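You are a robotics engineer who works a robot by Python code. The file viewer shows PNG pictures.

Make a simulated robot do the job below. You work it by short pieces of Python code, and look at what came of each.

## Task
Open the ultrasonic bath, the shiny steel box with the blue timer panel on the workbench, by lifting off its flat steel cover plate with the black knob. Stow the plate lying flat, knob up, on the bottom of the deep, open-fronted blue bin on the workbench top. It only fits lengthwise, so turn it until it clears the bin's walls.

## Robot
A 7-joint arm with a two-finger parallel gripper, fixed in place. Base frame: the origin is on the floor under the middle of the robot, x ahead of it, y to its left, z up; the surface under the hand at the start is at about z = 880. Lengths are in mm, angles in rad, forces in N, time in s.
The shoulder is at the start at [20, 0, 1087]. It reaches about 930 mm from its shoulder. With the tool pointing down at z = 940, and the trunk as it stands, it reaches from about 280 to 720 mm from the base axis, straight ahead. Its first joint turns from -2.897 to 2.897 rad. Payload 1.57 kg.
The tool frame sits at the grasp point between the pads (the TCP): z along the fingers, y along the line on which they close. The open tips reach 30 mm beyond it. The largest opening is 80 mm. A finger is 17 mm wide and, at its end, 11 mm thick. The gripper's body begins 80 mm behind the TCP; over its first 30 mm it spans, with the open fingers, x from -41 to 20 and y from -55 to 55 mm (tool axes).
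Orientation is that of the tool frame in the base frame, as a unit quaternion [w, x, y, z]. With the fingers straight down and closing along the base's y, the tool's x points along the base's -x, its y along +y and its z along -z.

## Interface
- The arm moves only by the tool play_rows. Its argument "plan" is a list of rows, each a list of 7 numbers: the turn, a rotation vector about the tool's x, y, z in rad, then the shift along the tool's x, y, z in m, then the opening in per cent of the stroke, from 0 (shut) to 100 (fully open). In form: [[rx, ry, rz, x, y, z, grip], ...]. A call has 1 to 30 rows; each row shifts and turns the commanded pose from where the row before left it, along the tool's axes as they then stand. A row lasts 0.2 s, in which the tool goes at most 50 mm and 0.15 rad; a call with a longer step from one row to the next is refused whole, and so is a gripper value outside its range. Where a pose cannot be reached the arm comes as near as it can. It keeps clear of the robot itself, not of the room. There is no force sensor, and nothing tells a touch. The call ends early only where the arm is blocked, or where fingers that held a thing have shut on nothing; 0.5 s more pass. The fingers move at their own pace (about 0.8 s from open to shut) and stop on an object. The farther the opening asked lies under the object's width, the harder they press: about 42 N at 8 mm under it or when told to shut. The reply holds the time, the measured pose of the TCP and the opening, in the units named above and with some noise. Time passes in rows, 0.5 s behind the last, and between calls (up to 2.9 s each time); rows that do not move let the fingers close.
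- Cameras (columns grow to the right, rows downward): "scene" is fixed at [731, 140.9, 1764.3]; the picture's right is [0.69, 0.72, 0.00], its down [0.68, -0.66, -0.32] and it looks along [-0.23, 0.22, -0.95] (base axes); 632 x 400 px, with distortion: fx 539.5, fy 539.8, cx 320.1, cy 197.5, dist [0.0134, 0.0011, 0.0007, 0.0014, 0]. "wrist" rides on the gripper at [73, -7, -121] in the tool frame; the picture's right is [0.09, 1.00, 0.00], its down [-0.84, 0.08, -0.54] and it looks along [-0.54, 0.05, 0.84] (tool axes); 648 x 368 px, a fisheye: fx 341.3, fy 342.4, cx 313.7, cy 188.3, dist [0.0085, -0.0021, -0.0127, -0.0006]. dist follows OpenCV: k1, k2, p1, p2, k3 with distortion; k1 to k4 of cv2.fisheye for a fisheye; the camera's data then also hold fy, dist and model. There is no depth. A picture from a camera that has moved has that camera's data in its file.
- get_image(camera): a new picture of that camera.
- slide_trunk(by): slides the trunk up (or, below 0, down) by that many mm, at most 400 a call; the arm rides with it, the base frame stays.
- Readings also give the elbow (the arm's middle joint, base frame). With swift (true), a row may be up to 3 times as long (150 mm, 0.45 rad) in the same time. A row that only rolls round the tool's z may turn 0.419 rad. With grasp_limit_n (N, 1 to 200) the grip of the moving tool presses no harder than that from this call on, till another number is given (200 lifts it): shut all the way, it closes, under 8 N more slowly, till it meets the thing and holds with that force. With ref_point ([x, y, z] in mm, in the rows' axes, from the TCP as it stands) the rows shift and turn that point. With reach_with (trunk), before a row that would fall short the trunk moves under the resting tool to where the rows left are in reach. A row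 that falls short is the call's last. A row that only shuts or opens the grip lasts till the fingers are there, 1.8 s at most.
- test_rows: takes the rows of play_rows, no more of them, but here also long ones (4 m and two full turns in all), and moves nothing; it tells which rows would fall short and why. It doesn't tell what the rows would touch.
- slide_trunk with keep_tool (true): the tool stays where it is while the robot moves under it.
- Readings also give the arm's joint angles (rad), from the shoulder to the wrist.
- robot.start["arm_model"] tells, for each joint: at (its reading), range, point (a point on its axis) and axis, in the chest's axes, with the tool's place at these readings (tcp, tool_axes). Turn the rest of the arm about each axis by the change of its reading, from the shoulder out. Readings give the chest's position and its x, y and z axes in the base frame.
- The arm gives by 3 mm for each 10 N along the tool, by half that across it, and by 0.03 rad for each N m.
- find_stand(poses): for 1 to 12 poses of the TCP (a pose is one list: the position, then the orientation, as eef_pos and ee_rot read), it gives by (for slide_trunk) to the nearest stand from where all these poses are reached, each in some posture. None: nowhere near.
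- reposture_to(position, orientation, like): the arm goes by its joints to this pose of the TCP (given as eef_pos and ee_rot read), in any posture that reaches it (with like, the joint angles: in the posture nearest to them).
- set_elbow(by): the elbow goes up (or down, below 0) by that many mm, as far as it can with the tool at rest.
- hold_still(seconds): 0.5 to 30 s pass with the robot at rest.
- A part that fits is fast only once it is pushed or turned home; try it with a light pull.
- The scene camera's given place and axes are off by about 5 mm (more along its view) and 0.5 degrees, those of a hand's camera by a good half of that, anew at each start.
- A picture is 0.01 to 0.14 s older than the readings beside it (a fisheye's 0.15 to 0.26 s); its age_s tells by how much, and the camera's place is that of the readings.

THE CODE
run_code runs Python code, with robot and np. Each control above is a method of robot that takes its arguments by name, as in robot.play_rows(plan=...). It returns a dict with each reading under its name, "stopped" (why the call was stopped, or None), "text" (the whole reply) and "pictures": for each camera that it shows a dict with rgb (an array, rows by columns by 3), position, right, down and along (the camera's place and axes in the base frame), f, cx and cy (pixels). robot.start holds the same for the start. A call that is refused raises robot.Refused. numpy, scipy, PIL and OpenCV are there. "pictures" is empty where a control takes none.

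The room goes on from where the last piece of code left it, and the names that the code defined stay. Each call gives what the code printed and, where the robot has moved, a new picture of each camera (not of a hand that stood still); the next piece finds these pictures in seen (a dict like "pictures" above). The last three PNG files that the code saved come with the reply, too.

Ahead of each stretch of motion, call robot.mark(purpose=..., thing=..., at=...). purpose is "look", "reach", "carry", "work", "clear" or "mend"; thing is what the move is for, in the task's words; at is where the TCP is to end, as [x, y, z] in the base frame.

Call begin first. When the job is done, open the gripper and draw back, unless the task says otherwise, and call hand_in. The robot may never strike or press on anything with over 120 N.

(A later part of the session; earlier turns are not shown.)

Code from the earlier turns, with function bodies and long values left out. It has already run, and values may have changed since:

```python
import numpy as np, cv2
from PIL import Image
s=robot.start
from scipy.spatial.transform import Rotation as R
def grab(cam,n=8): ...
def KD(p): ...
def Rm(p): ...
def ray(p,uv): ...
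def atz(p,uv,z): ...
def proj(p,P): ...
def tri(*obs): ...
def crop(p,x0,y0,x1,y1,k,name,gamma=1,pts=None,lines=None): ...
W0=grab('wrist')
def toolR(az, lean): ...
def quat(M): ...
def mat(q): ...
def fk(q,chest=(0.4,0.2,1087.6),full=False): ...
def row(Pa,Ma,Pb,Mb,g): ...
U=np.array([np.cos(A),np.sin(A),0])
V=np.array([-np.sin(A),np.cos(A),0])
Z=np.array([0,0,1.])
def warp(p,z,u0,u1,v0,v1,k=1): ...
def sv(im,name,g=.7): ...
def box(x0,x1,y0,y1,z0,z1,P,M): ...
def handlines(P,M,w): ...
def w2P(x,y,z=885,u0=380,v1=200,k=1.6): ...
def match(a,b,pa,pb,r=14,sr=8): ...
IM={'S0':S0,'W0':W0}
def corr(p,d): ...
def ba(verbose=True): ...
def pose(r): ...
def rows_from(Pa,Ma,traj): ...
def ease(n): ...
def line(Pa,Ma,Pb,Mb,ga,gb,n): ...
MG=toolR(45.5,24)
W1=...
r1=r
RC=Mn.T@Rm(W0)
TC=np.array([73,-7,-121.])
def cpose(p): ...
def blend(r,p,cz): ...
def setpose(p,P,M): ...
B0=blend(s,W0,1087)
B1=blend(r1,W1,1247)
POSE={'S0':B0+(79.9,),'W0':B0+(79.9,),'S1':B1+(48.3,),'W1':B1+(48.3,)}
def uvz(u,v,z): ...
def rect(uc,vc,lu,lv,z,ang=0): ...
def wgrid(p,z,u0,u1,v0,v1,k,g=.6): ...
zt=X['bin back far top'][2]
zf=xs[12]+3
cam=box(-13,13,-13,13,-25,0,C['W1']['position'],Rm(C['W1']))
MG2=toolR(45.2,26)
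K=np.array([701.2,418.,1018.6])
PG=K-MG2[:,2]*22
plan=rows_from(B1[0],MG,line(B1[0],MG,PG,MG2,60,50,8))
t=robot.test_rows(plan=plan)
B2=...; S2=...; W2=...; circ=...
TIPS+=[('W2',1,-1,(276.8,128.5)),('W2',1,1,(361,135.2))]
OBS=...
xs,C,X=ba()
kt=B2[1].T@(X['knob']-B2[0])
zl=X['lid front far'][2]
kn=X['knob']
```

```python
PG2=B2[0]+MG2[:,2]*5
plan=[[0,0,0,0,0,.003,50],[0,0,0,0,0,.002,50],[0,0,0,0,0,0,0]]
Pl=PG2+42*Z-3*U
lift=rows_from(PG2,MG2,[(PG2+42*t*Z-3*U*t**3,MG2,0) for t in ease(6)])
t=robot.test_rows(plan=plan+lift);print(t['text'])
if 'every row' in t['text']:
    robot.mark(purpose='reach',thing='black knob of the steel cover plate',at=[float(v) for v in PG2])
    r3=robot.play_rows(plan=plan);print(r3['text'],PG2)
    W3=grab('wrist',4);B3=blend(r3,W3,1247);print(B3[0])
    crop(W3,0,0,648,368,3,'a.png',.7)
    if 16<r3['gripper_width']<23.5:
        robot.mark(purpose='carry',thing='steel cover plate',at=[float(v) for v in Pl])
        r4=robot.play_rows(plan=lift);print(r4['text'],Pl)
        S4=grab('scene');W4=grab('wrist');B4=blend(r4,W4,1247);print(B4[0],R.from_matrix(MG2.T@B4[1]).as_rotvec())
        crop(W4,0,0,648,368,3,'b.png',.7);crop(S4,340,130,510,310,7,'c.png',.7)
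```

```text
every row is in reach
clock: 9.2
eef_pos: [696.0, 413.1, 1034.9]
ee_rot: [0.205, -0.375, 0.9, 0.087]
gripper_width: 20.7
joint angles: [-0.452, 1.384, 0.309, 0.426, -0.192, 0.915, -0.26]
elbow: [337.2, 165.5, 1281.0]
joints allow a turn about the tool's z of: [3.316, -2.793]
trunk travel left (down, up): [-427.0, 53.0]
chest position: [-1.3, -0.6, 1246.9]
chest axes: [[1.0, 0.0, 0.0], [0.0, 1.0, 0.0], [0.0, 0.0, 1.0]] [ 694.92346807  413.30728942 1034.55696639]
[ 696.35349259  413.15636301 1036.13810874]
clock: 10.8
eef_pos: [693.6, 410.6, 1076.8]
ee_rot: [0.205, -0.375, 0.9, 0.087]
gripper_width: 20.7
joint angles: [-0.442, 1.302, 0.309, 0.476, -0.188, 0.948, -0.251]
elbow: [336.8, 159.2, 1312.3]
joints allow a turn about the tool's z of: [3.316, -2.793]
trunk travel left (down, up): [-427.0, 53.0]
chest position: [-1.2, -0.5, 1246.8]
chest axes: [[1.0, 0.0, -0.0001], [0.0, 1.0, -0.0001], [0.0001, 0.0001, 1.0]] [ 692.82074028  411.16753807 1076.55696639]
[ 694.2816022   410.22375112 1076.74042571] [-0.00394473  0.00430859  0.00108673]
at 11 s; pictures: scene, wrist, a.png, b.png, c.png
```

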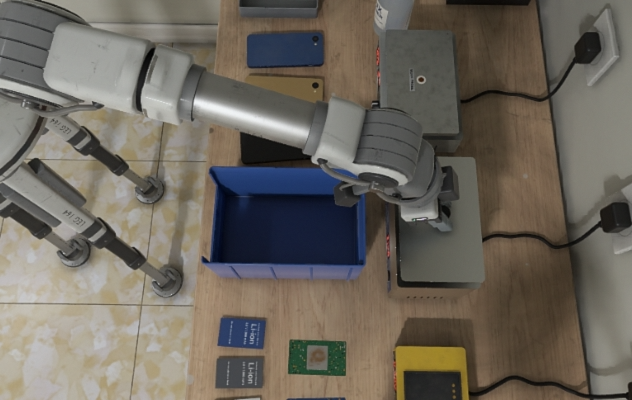

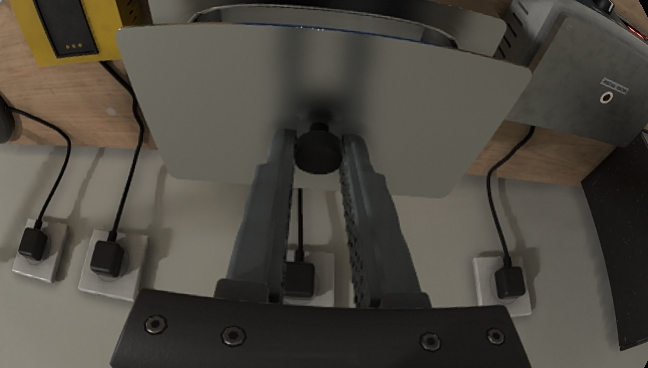

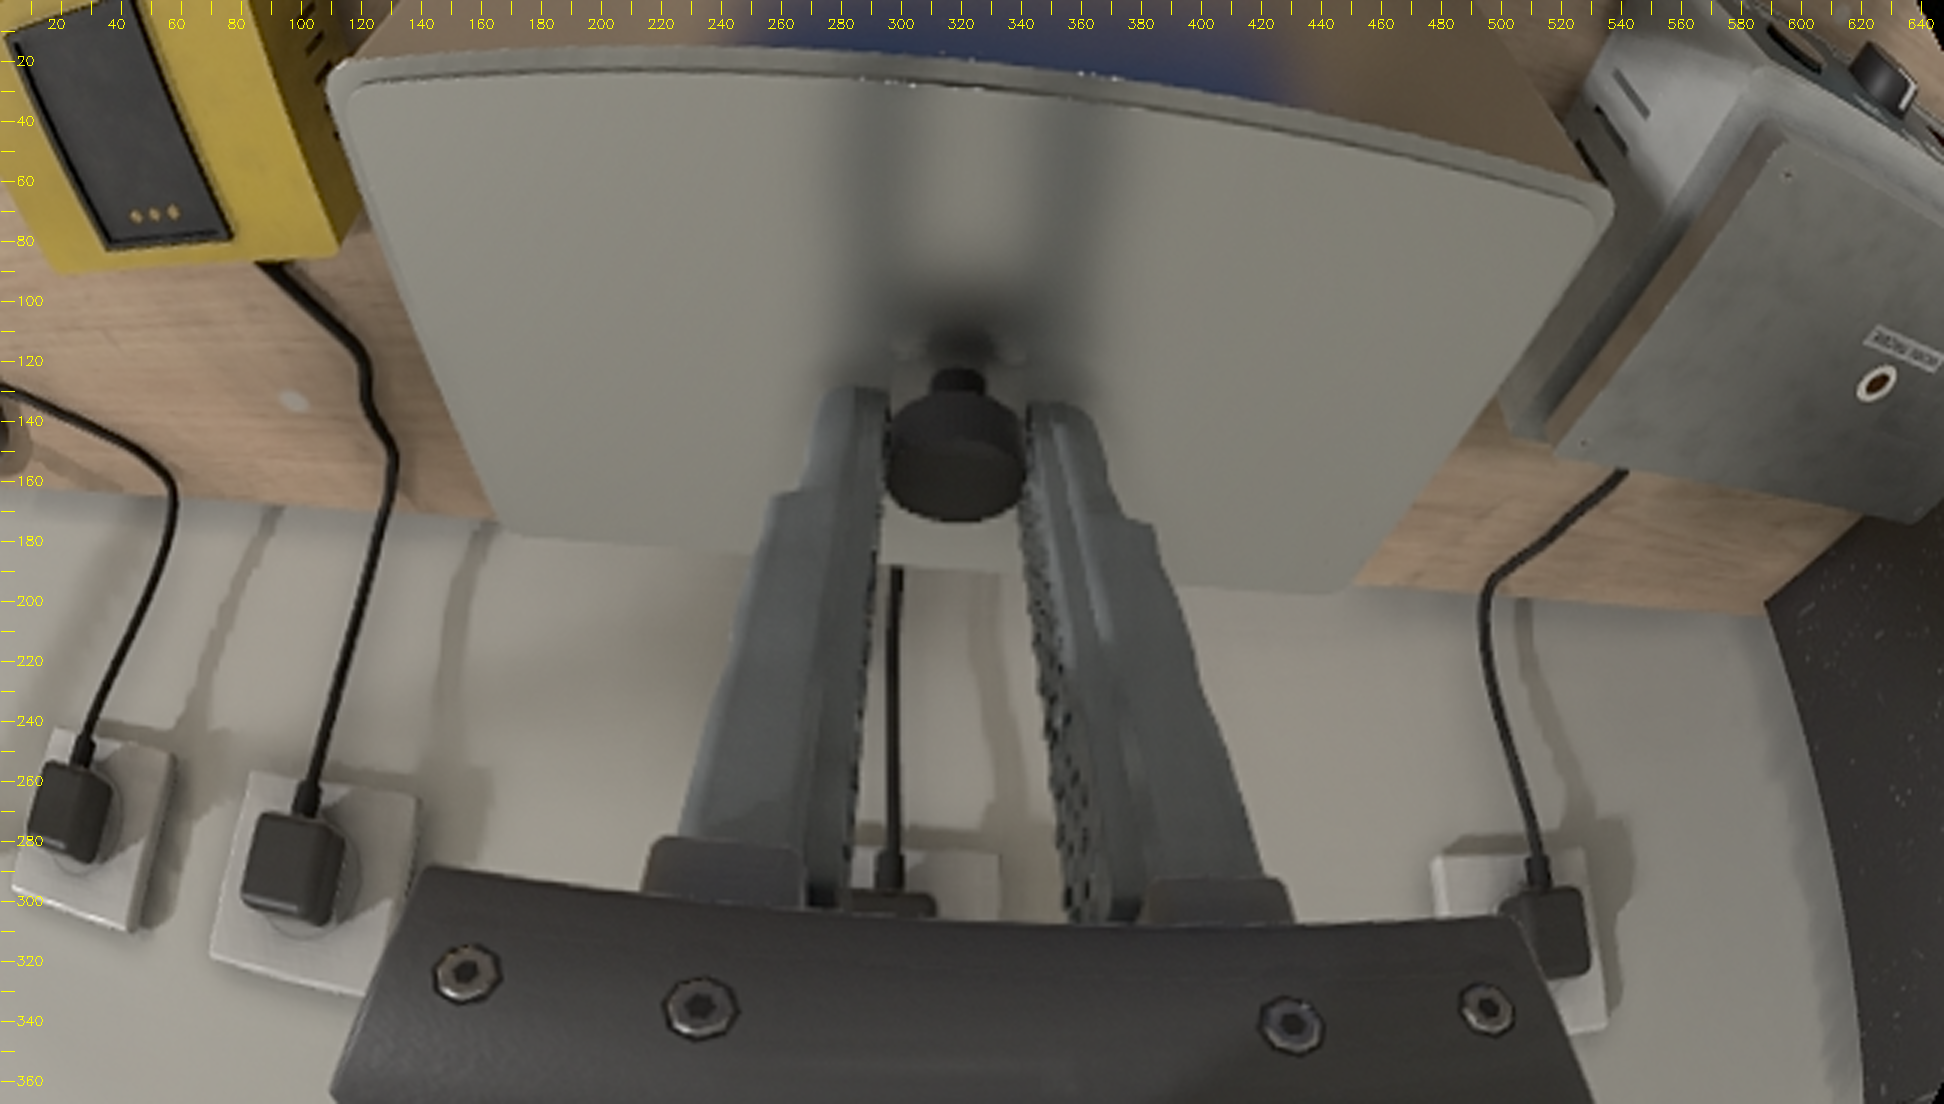

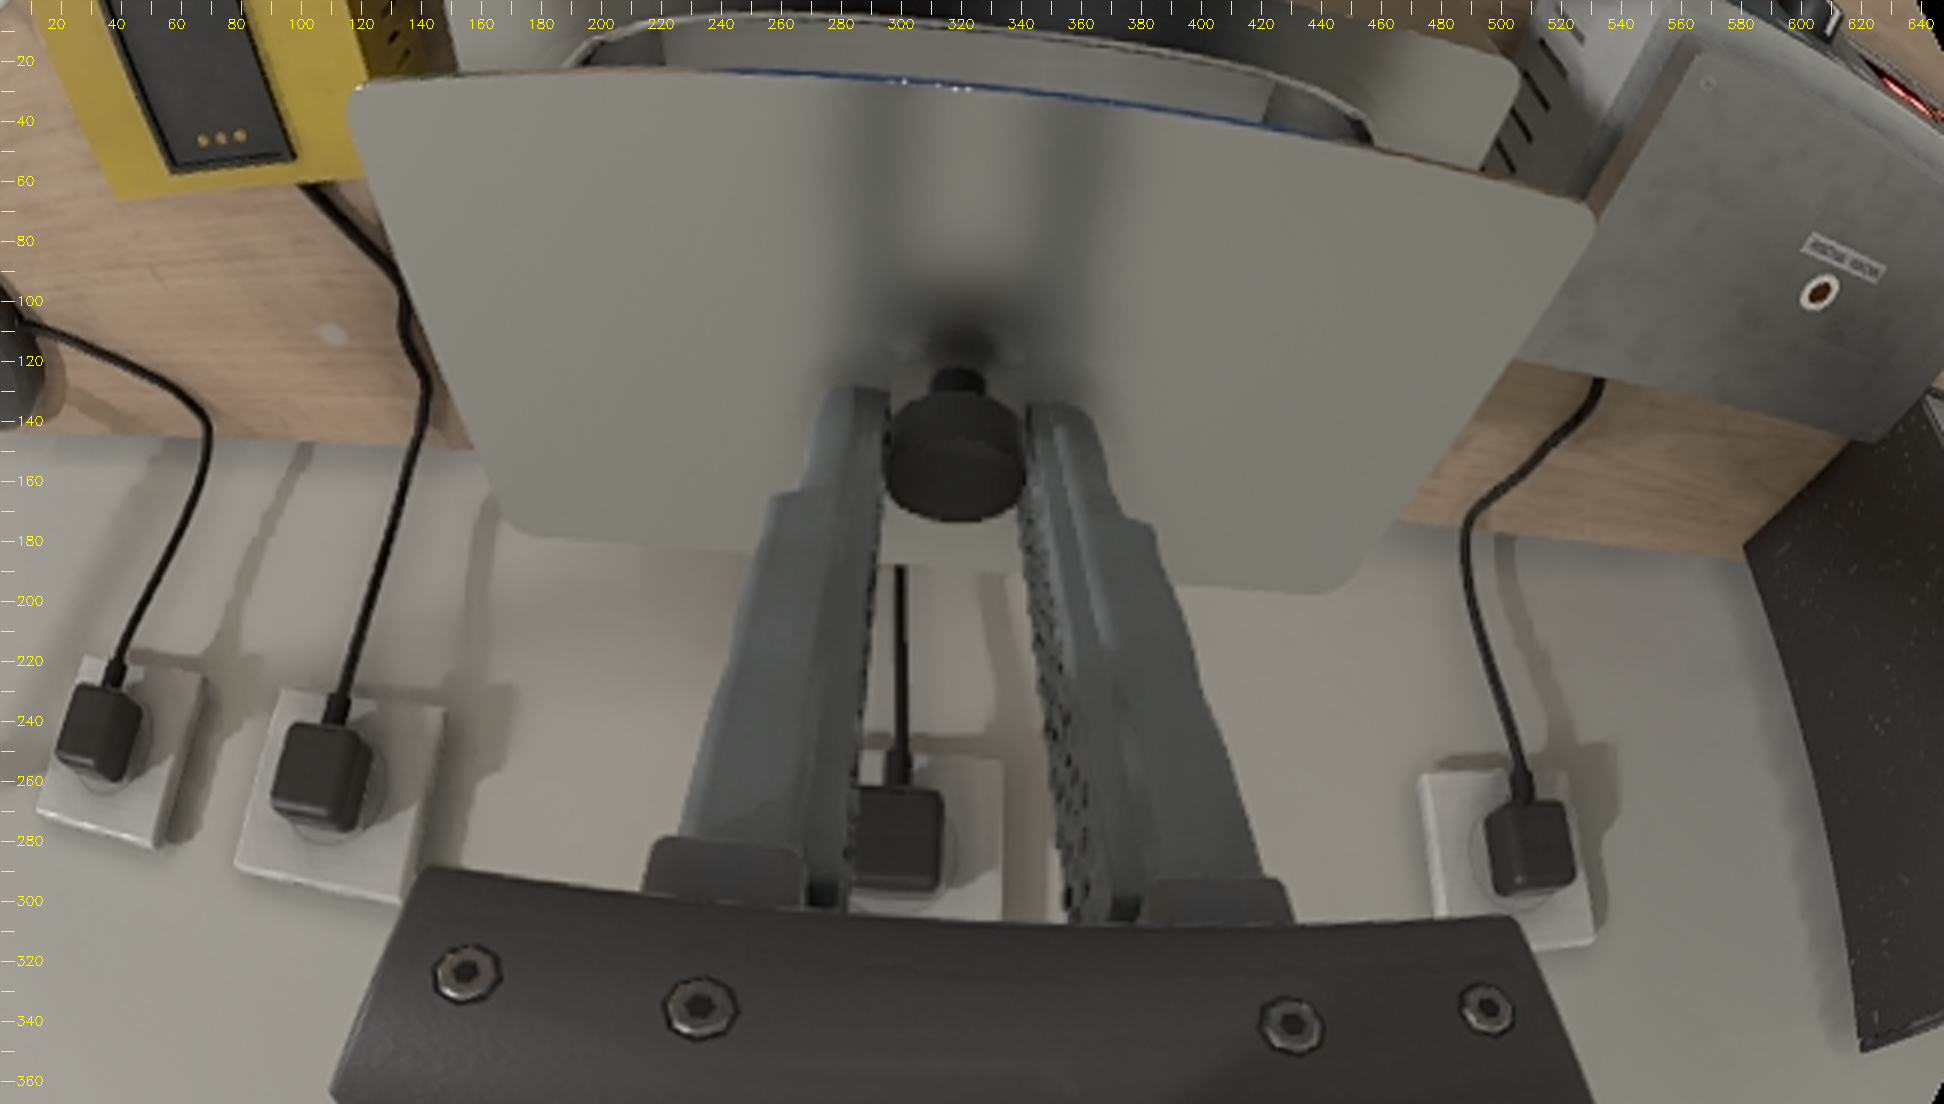

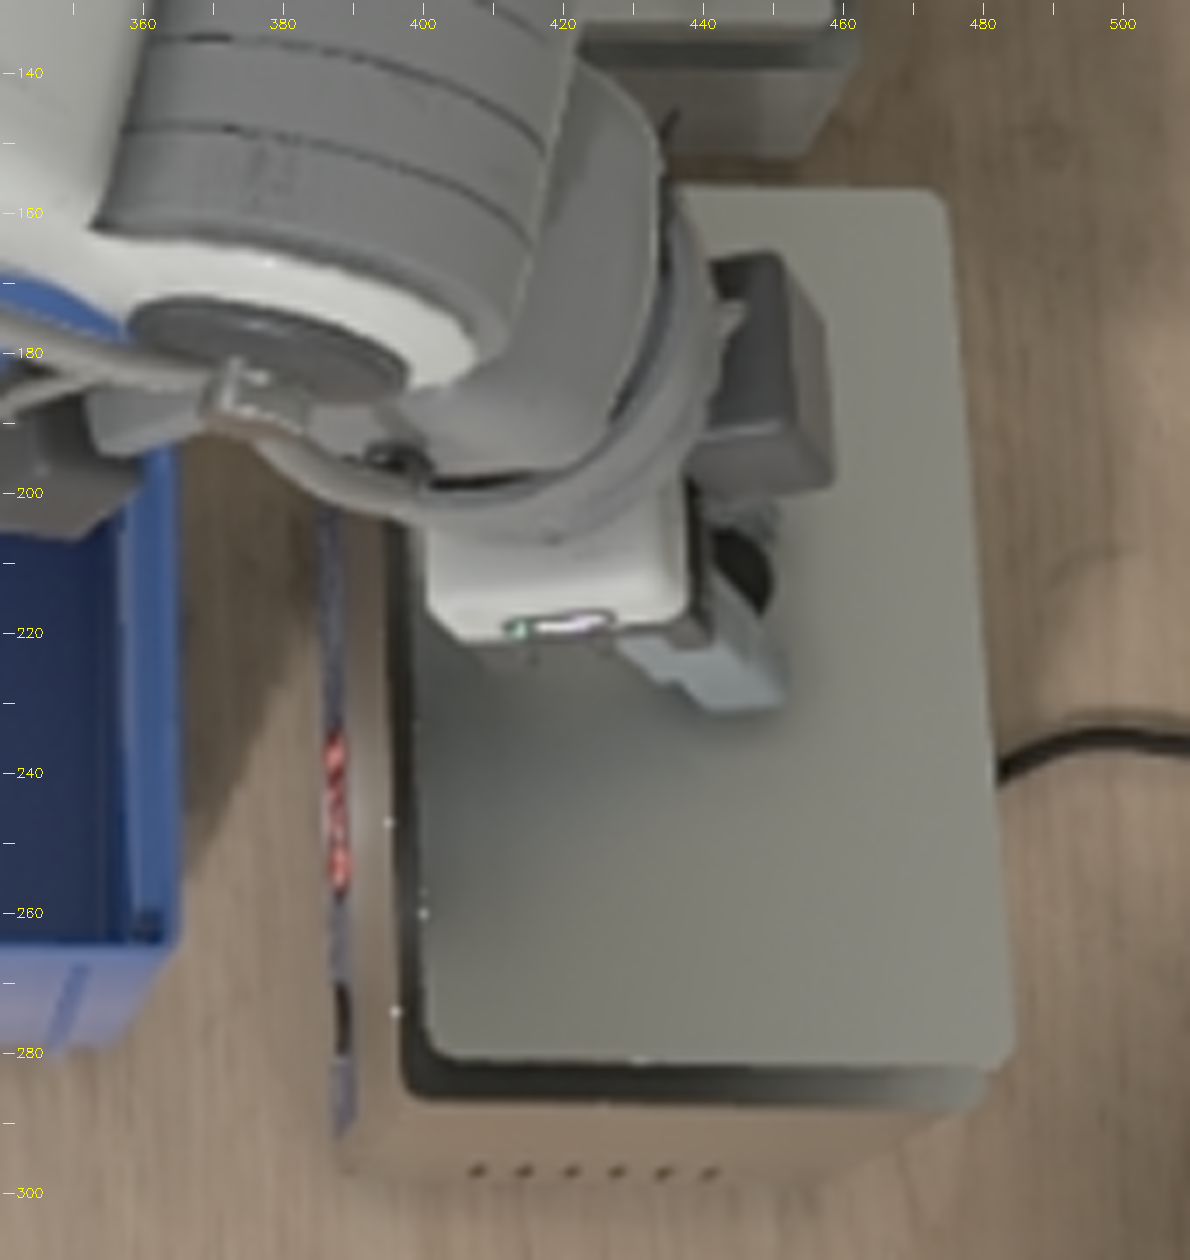

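```python
PC=B3[1].T@(X['knob']-19*Z-(B2[0]+MG2[:,2]*4.6));PM=B3[1].T@R.from_euler('z',45.3,degrees=True).as_matrix()
print(PC)
def plate(P,M,w=113,l=182): 
    return np.array([P+M@(PC+PM@np.array([i*w/2,j*l/2,0])) for i,j in[(-1,-1),(1,-1),(1,1),(-1,1),(-1,-1)]])
c4=corr(setpose(W4,*B4),xs[6:12]);crop(c4,90,0,560,220,4,'a.png',.7,lines=[plate(*B4)])
Pa,Ma=B4;ca=Pa+Ma@PC;cb=uvz(567,-196,1030)
traj=[]
for t in ease(18):
    M=R.from_euler('z',-90.2*t,degrees=True).as_matrix()@Ma@R.from_euler('y',3*t,degrees=True).as_matrix()
    c=ca+(cb-ca)*t;c[2]=ca[2]+(cb[2]-ca[2])*t**3
    traj.append((c-M@PC,M,0))
print('lean',np.degrees(np.arccos(-traj[-1][1][2,2])),traj[-1][0],plate(*traj[-1][:2])@np.array([U,V,Z]).T)
plan=rows_from(Pa,Ma,traj)
Pe,Me=traj[-1][:2]
t=robot.test_rows(plan=plan+[row(Pe,Me,Pe-152*Z-6*V,Me,0)]);print(t['text'])
if 'every row' in t['text'] and np.degrees(np.arccos(-Me[2,2]))<24:
    robot.mark(purpose='carry',thing='steel cover plate',at=[float(v) for v in Pe])
    r5=robot.play_rows(plan=plan);print(r5['text'])
    S5=grab('scene');W5=grab('wrist');B5=blend(r5,W5,r5['chest position'][2]);print(B5[0],R.from_matrix(Me.T@B5[1]).as_rotvec())
    binl=[rect(571,-194.7,234,148.4,1001,-.4),rect(571,-195,226,141,877,-.4)]
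    crop(corr(setpose(W5,*B5),xs[6:12]),0,0,648,368,3,'b.png',.6,lines=binl+[plate(*B5)]);crop(corr(S5,xs[:6]),180,130,510,310,5,'c.png',.7,lines=binl[:1]+[plate(*B5)])
```

```text
[ 6.01497531  0.02488013 35.85819362]
lean 22.7543272985655 [ 531.20571135  272.79638431 1065.39366345] [[ 476.40359125 -138.93220664 1032.96777392]
 [ 475.60102052 -251.77231267 1027.01241083]
 [ 657.59640875 -253.06779336 1027.03222608]
 [ 658.39897948 -140.22768733 1032.98758917]
 [ 476.40359125 -138.93220664 1032.96777392]]
every row is in reach
clock: 14.7
eef_pos: [530.0, 274.7, 1064.0]
ee_rot: [0.184, 0.374, 0.906, -0.073]
gripper_width: 20.7
joint angles: [-0.942, 0.855, -0.463, 1.492, -0.073, 0.782, 1.473]
elbow: [204.0, 227.4, 1459.4]
joints allow a turn about the tool's z of: [2.269, -5.061]
trunk travel left (down, up): [-427.0, 53.0]
chest position: [-1.3, -0.7, 1246.9]
chest axes: [[1.0, 0.0, 0.0], [0.0, 1.0, 0.0001], [0.0, -0.0001, 1.0]]
[ 531.44554966  274.68611236 1064.72840282] [-0.00197097 -0.00340432 -0.00121112]
at 15 s; pictures: scene, wrist, a.png, b.png, c.png
```

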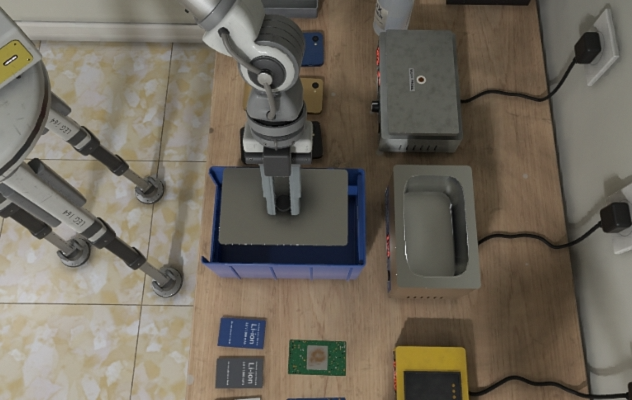

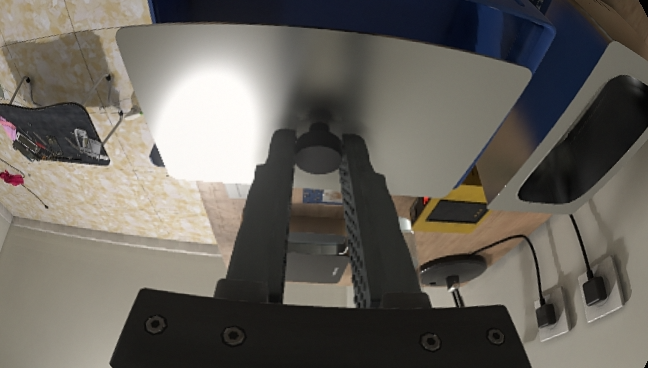

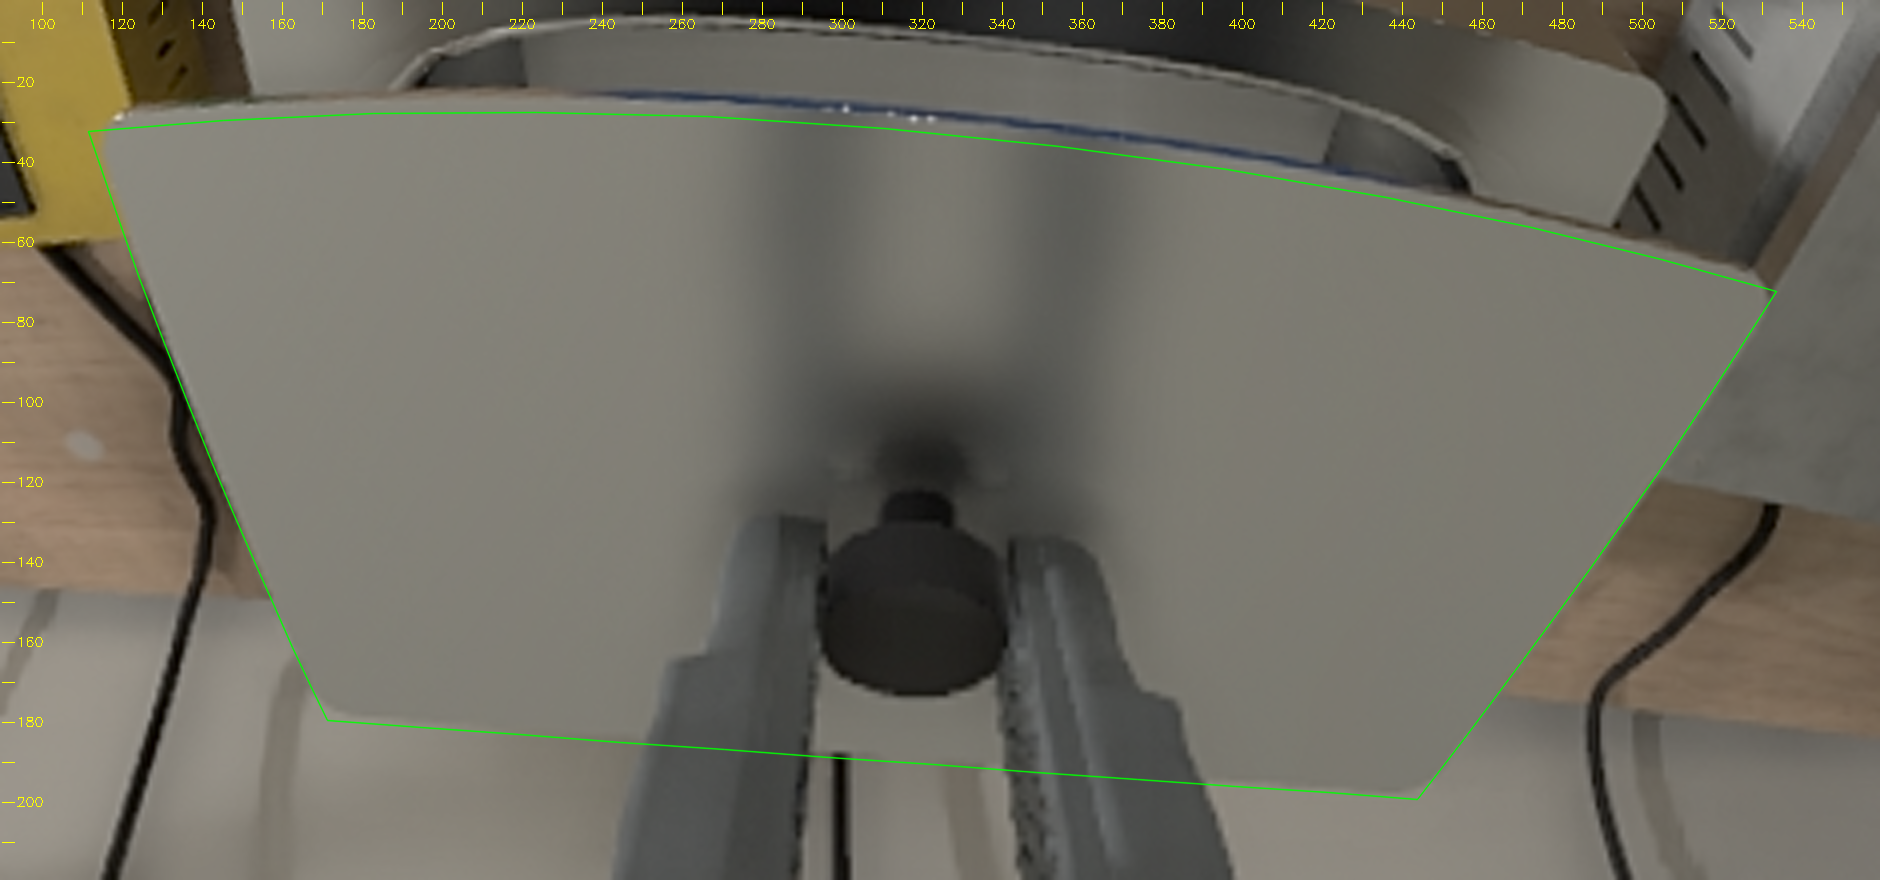

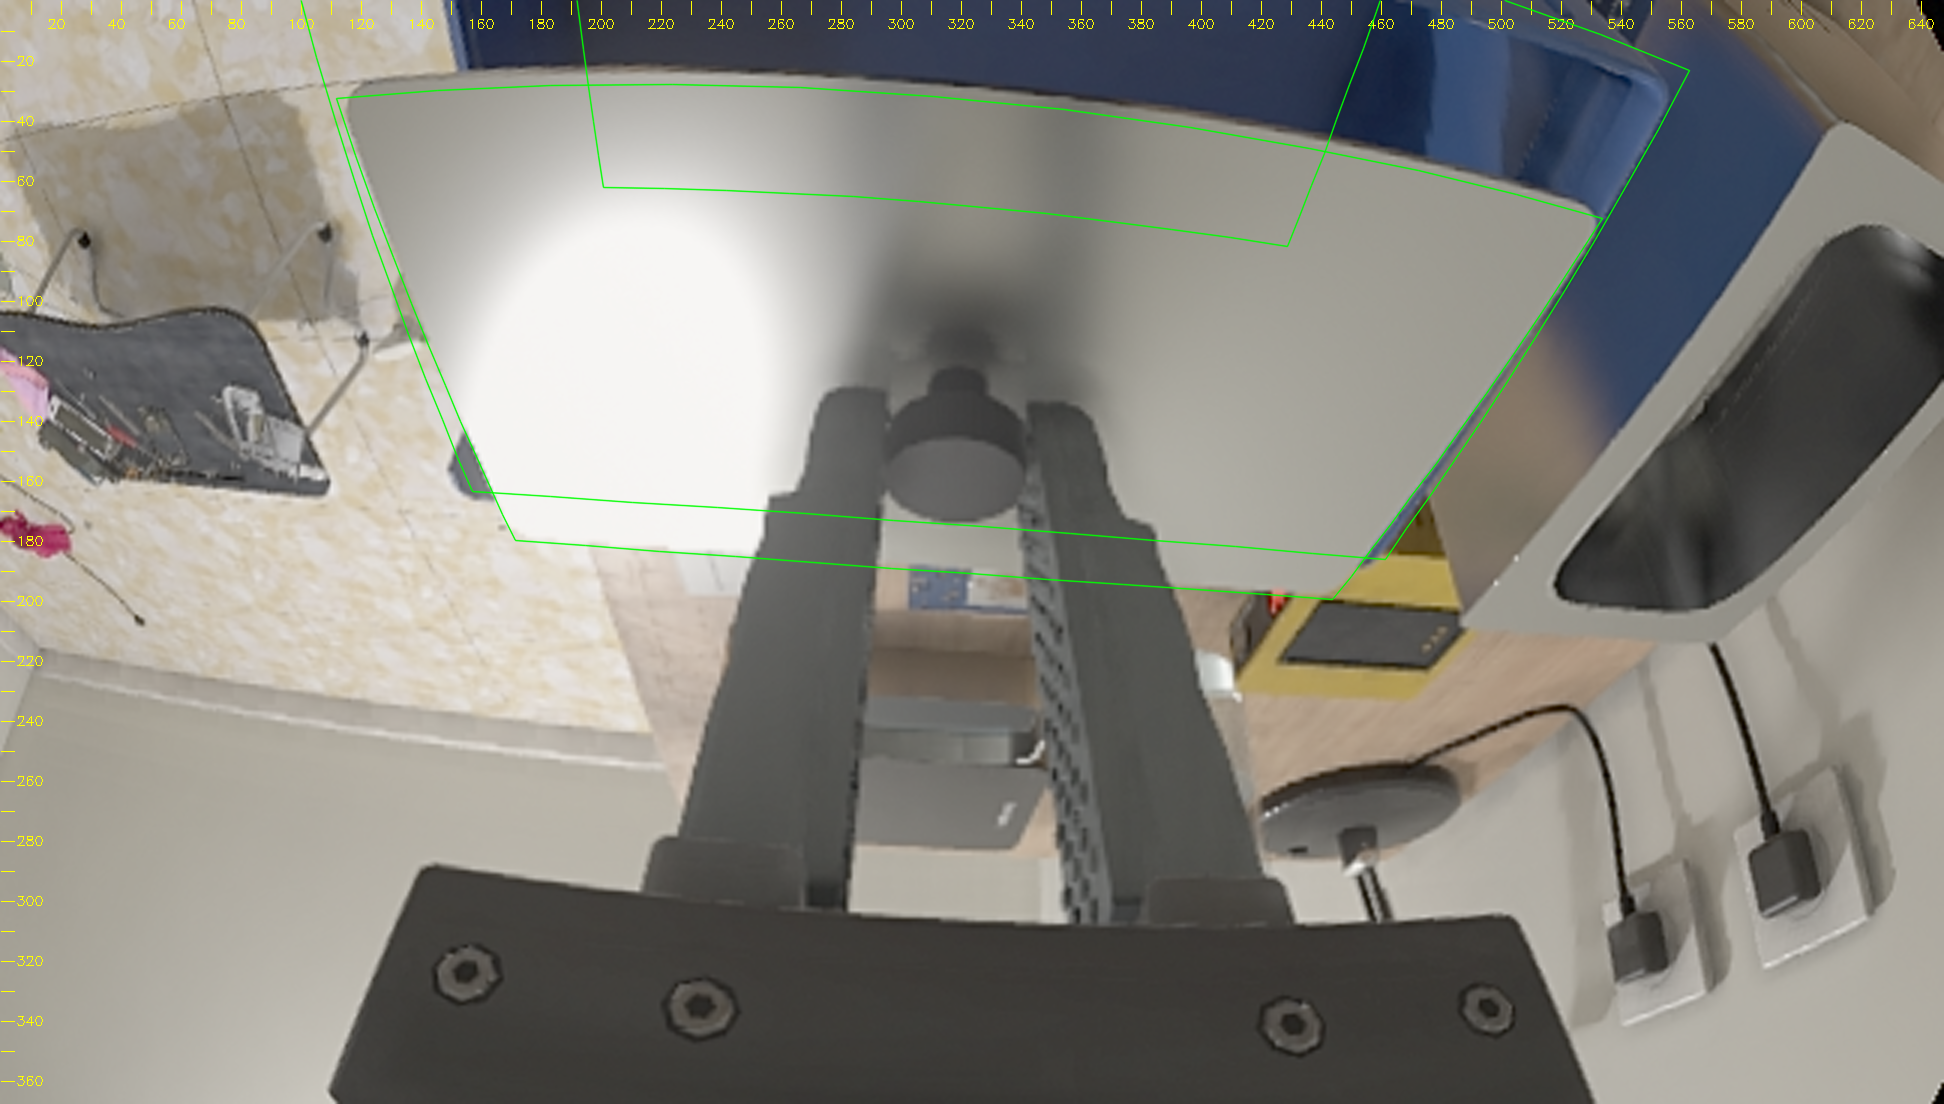

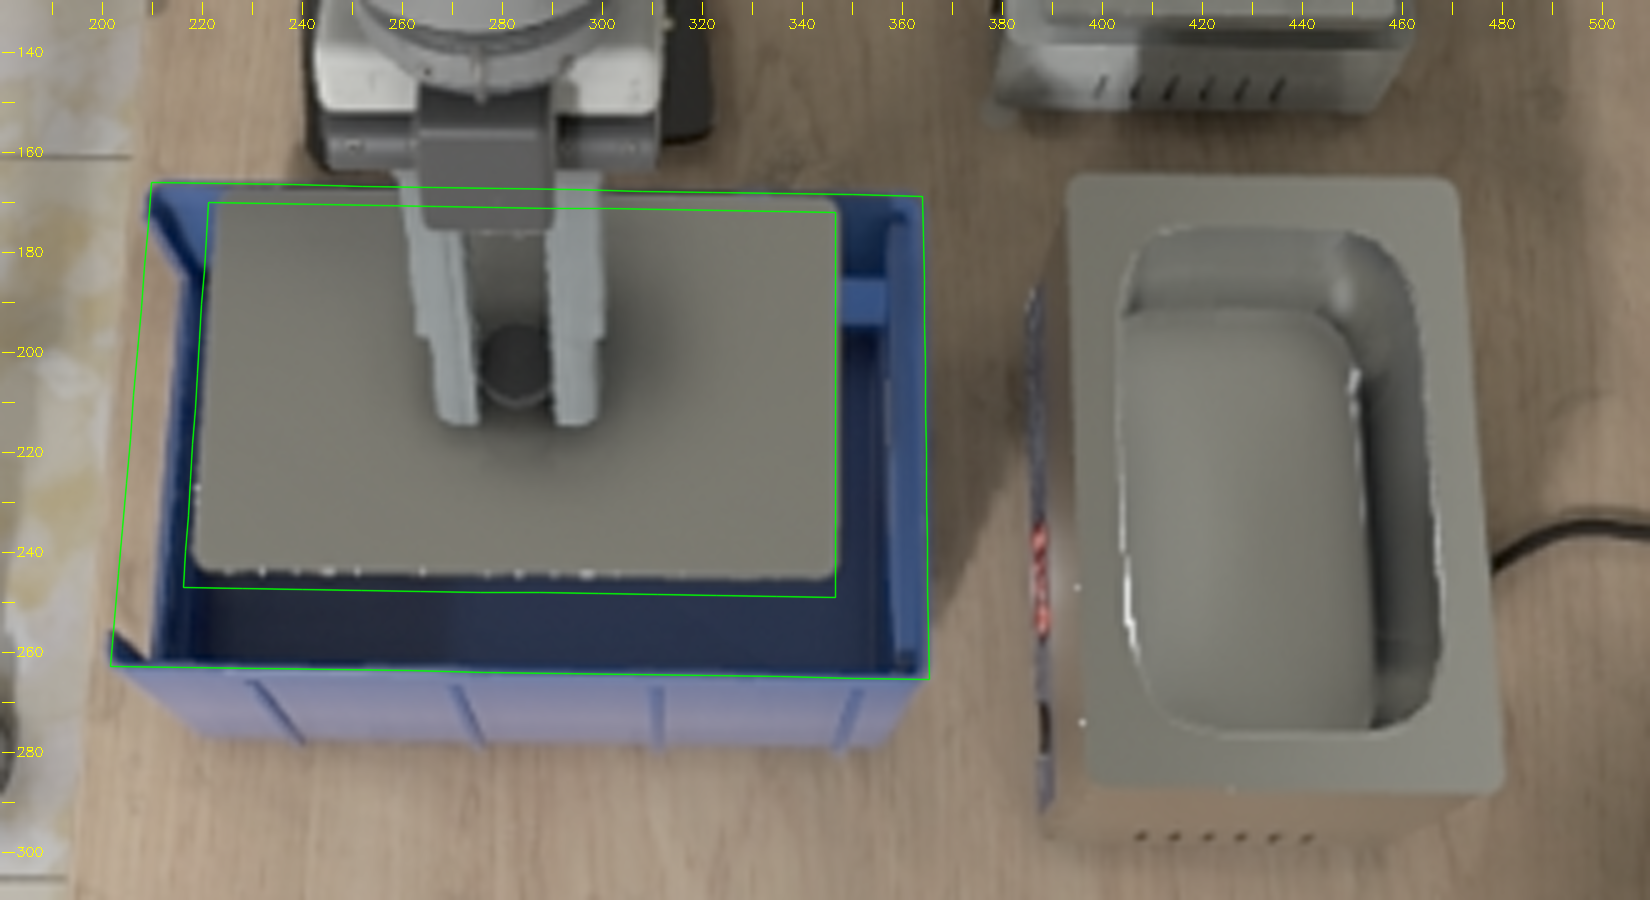

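```python
crop(W5,440,0,648,110,9,'a.png',.6);crop(W5,410,140,610,240,9,'b.png',.6);crop(S5,200,155,375,275,10,'c.png',.7)
```

```text
at 15 s; pictures: a.png, b.png, c.png
```

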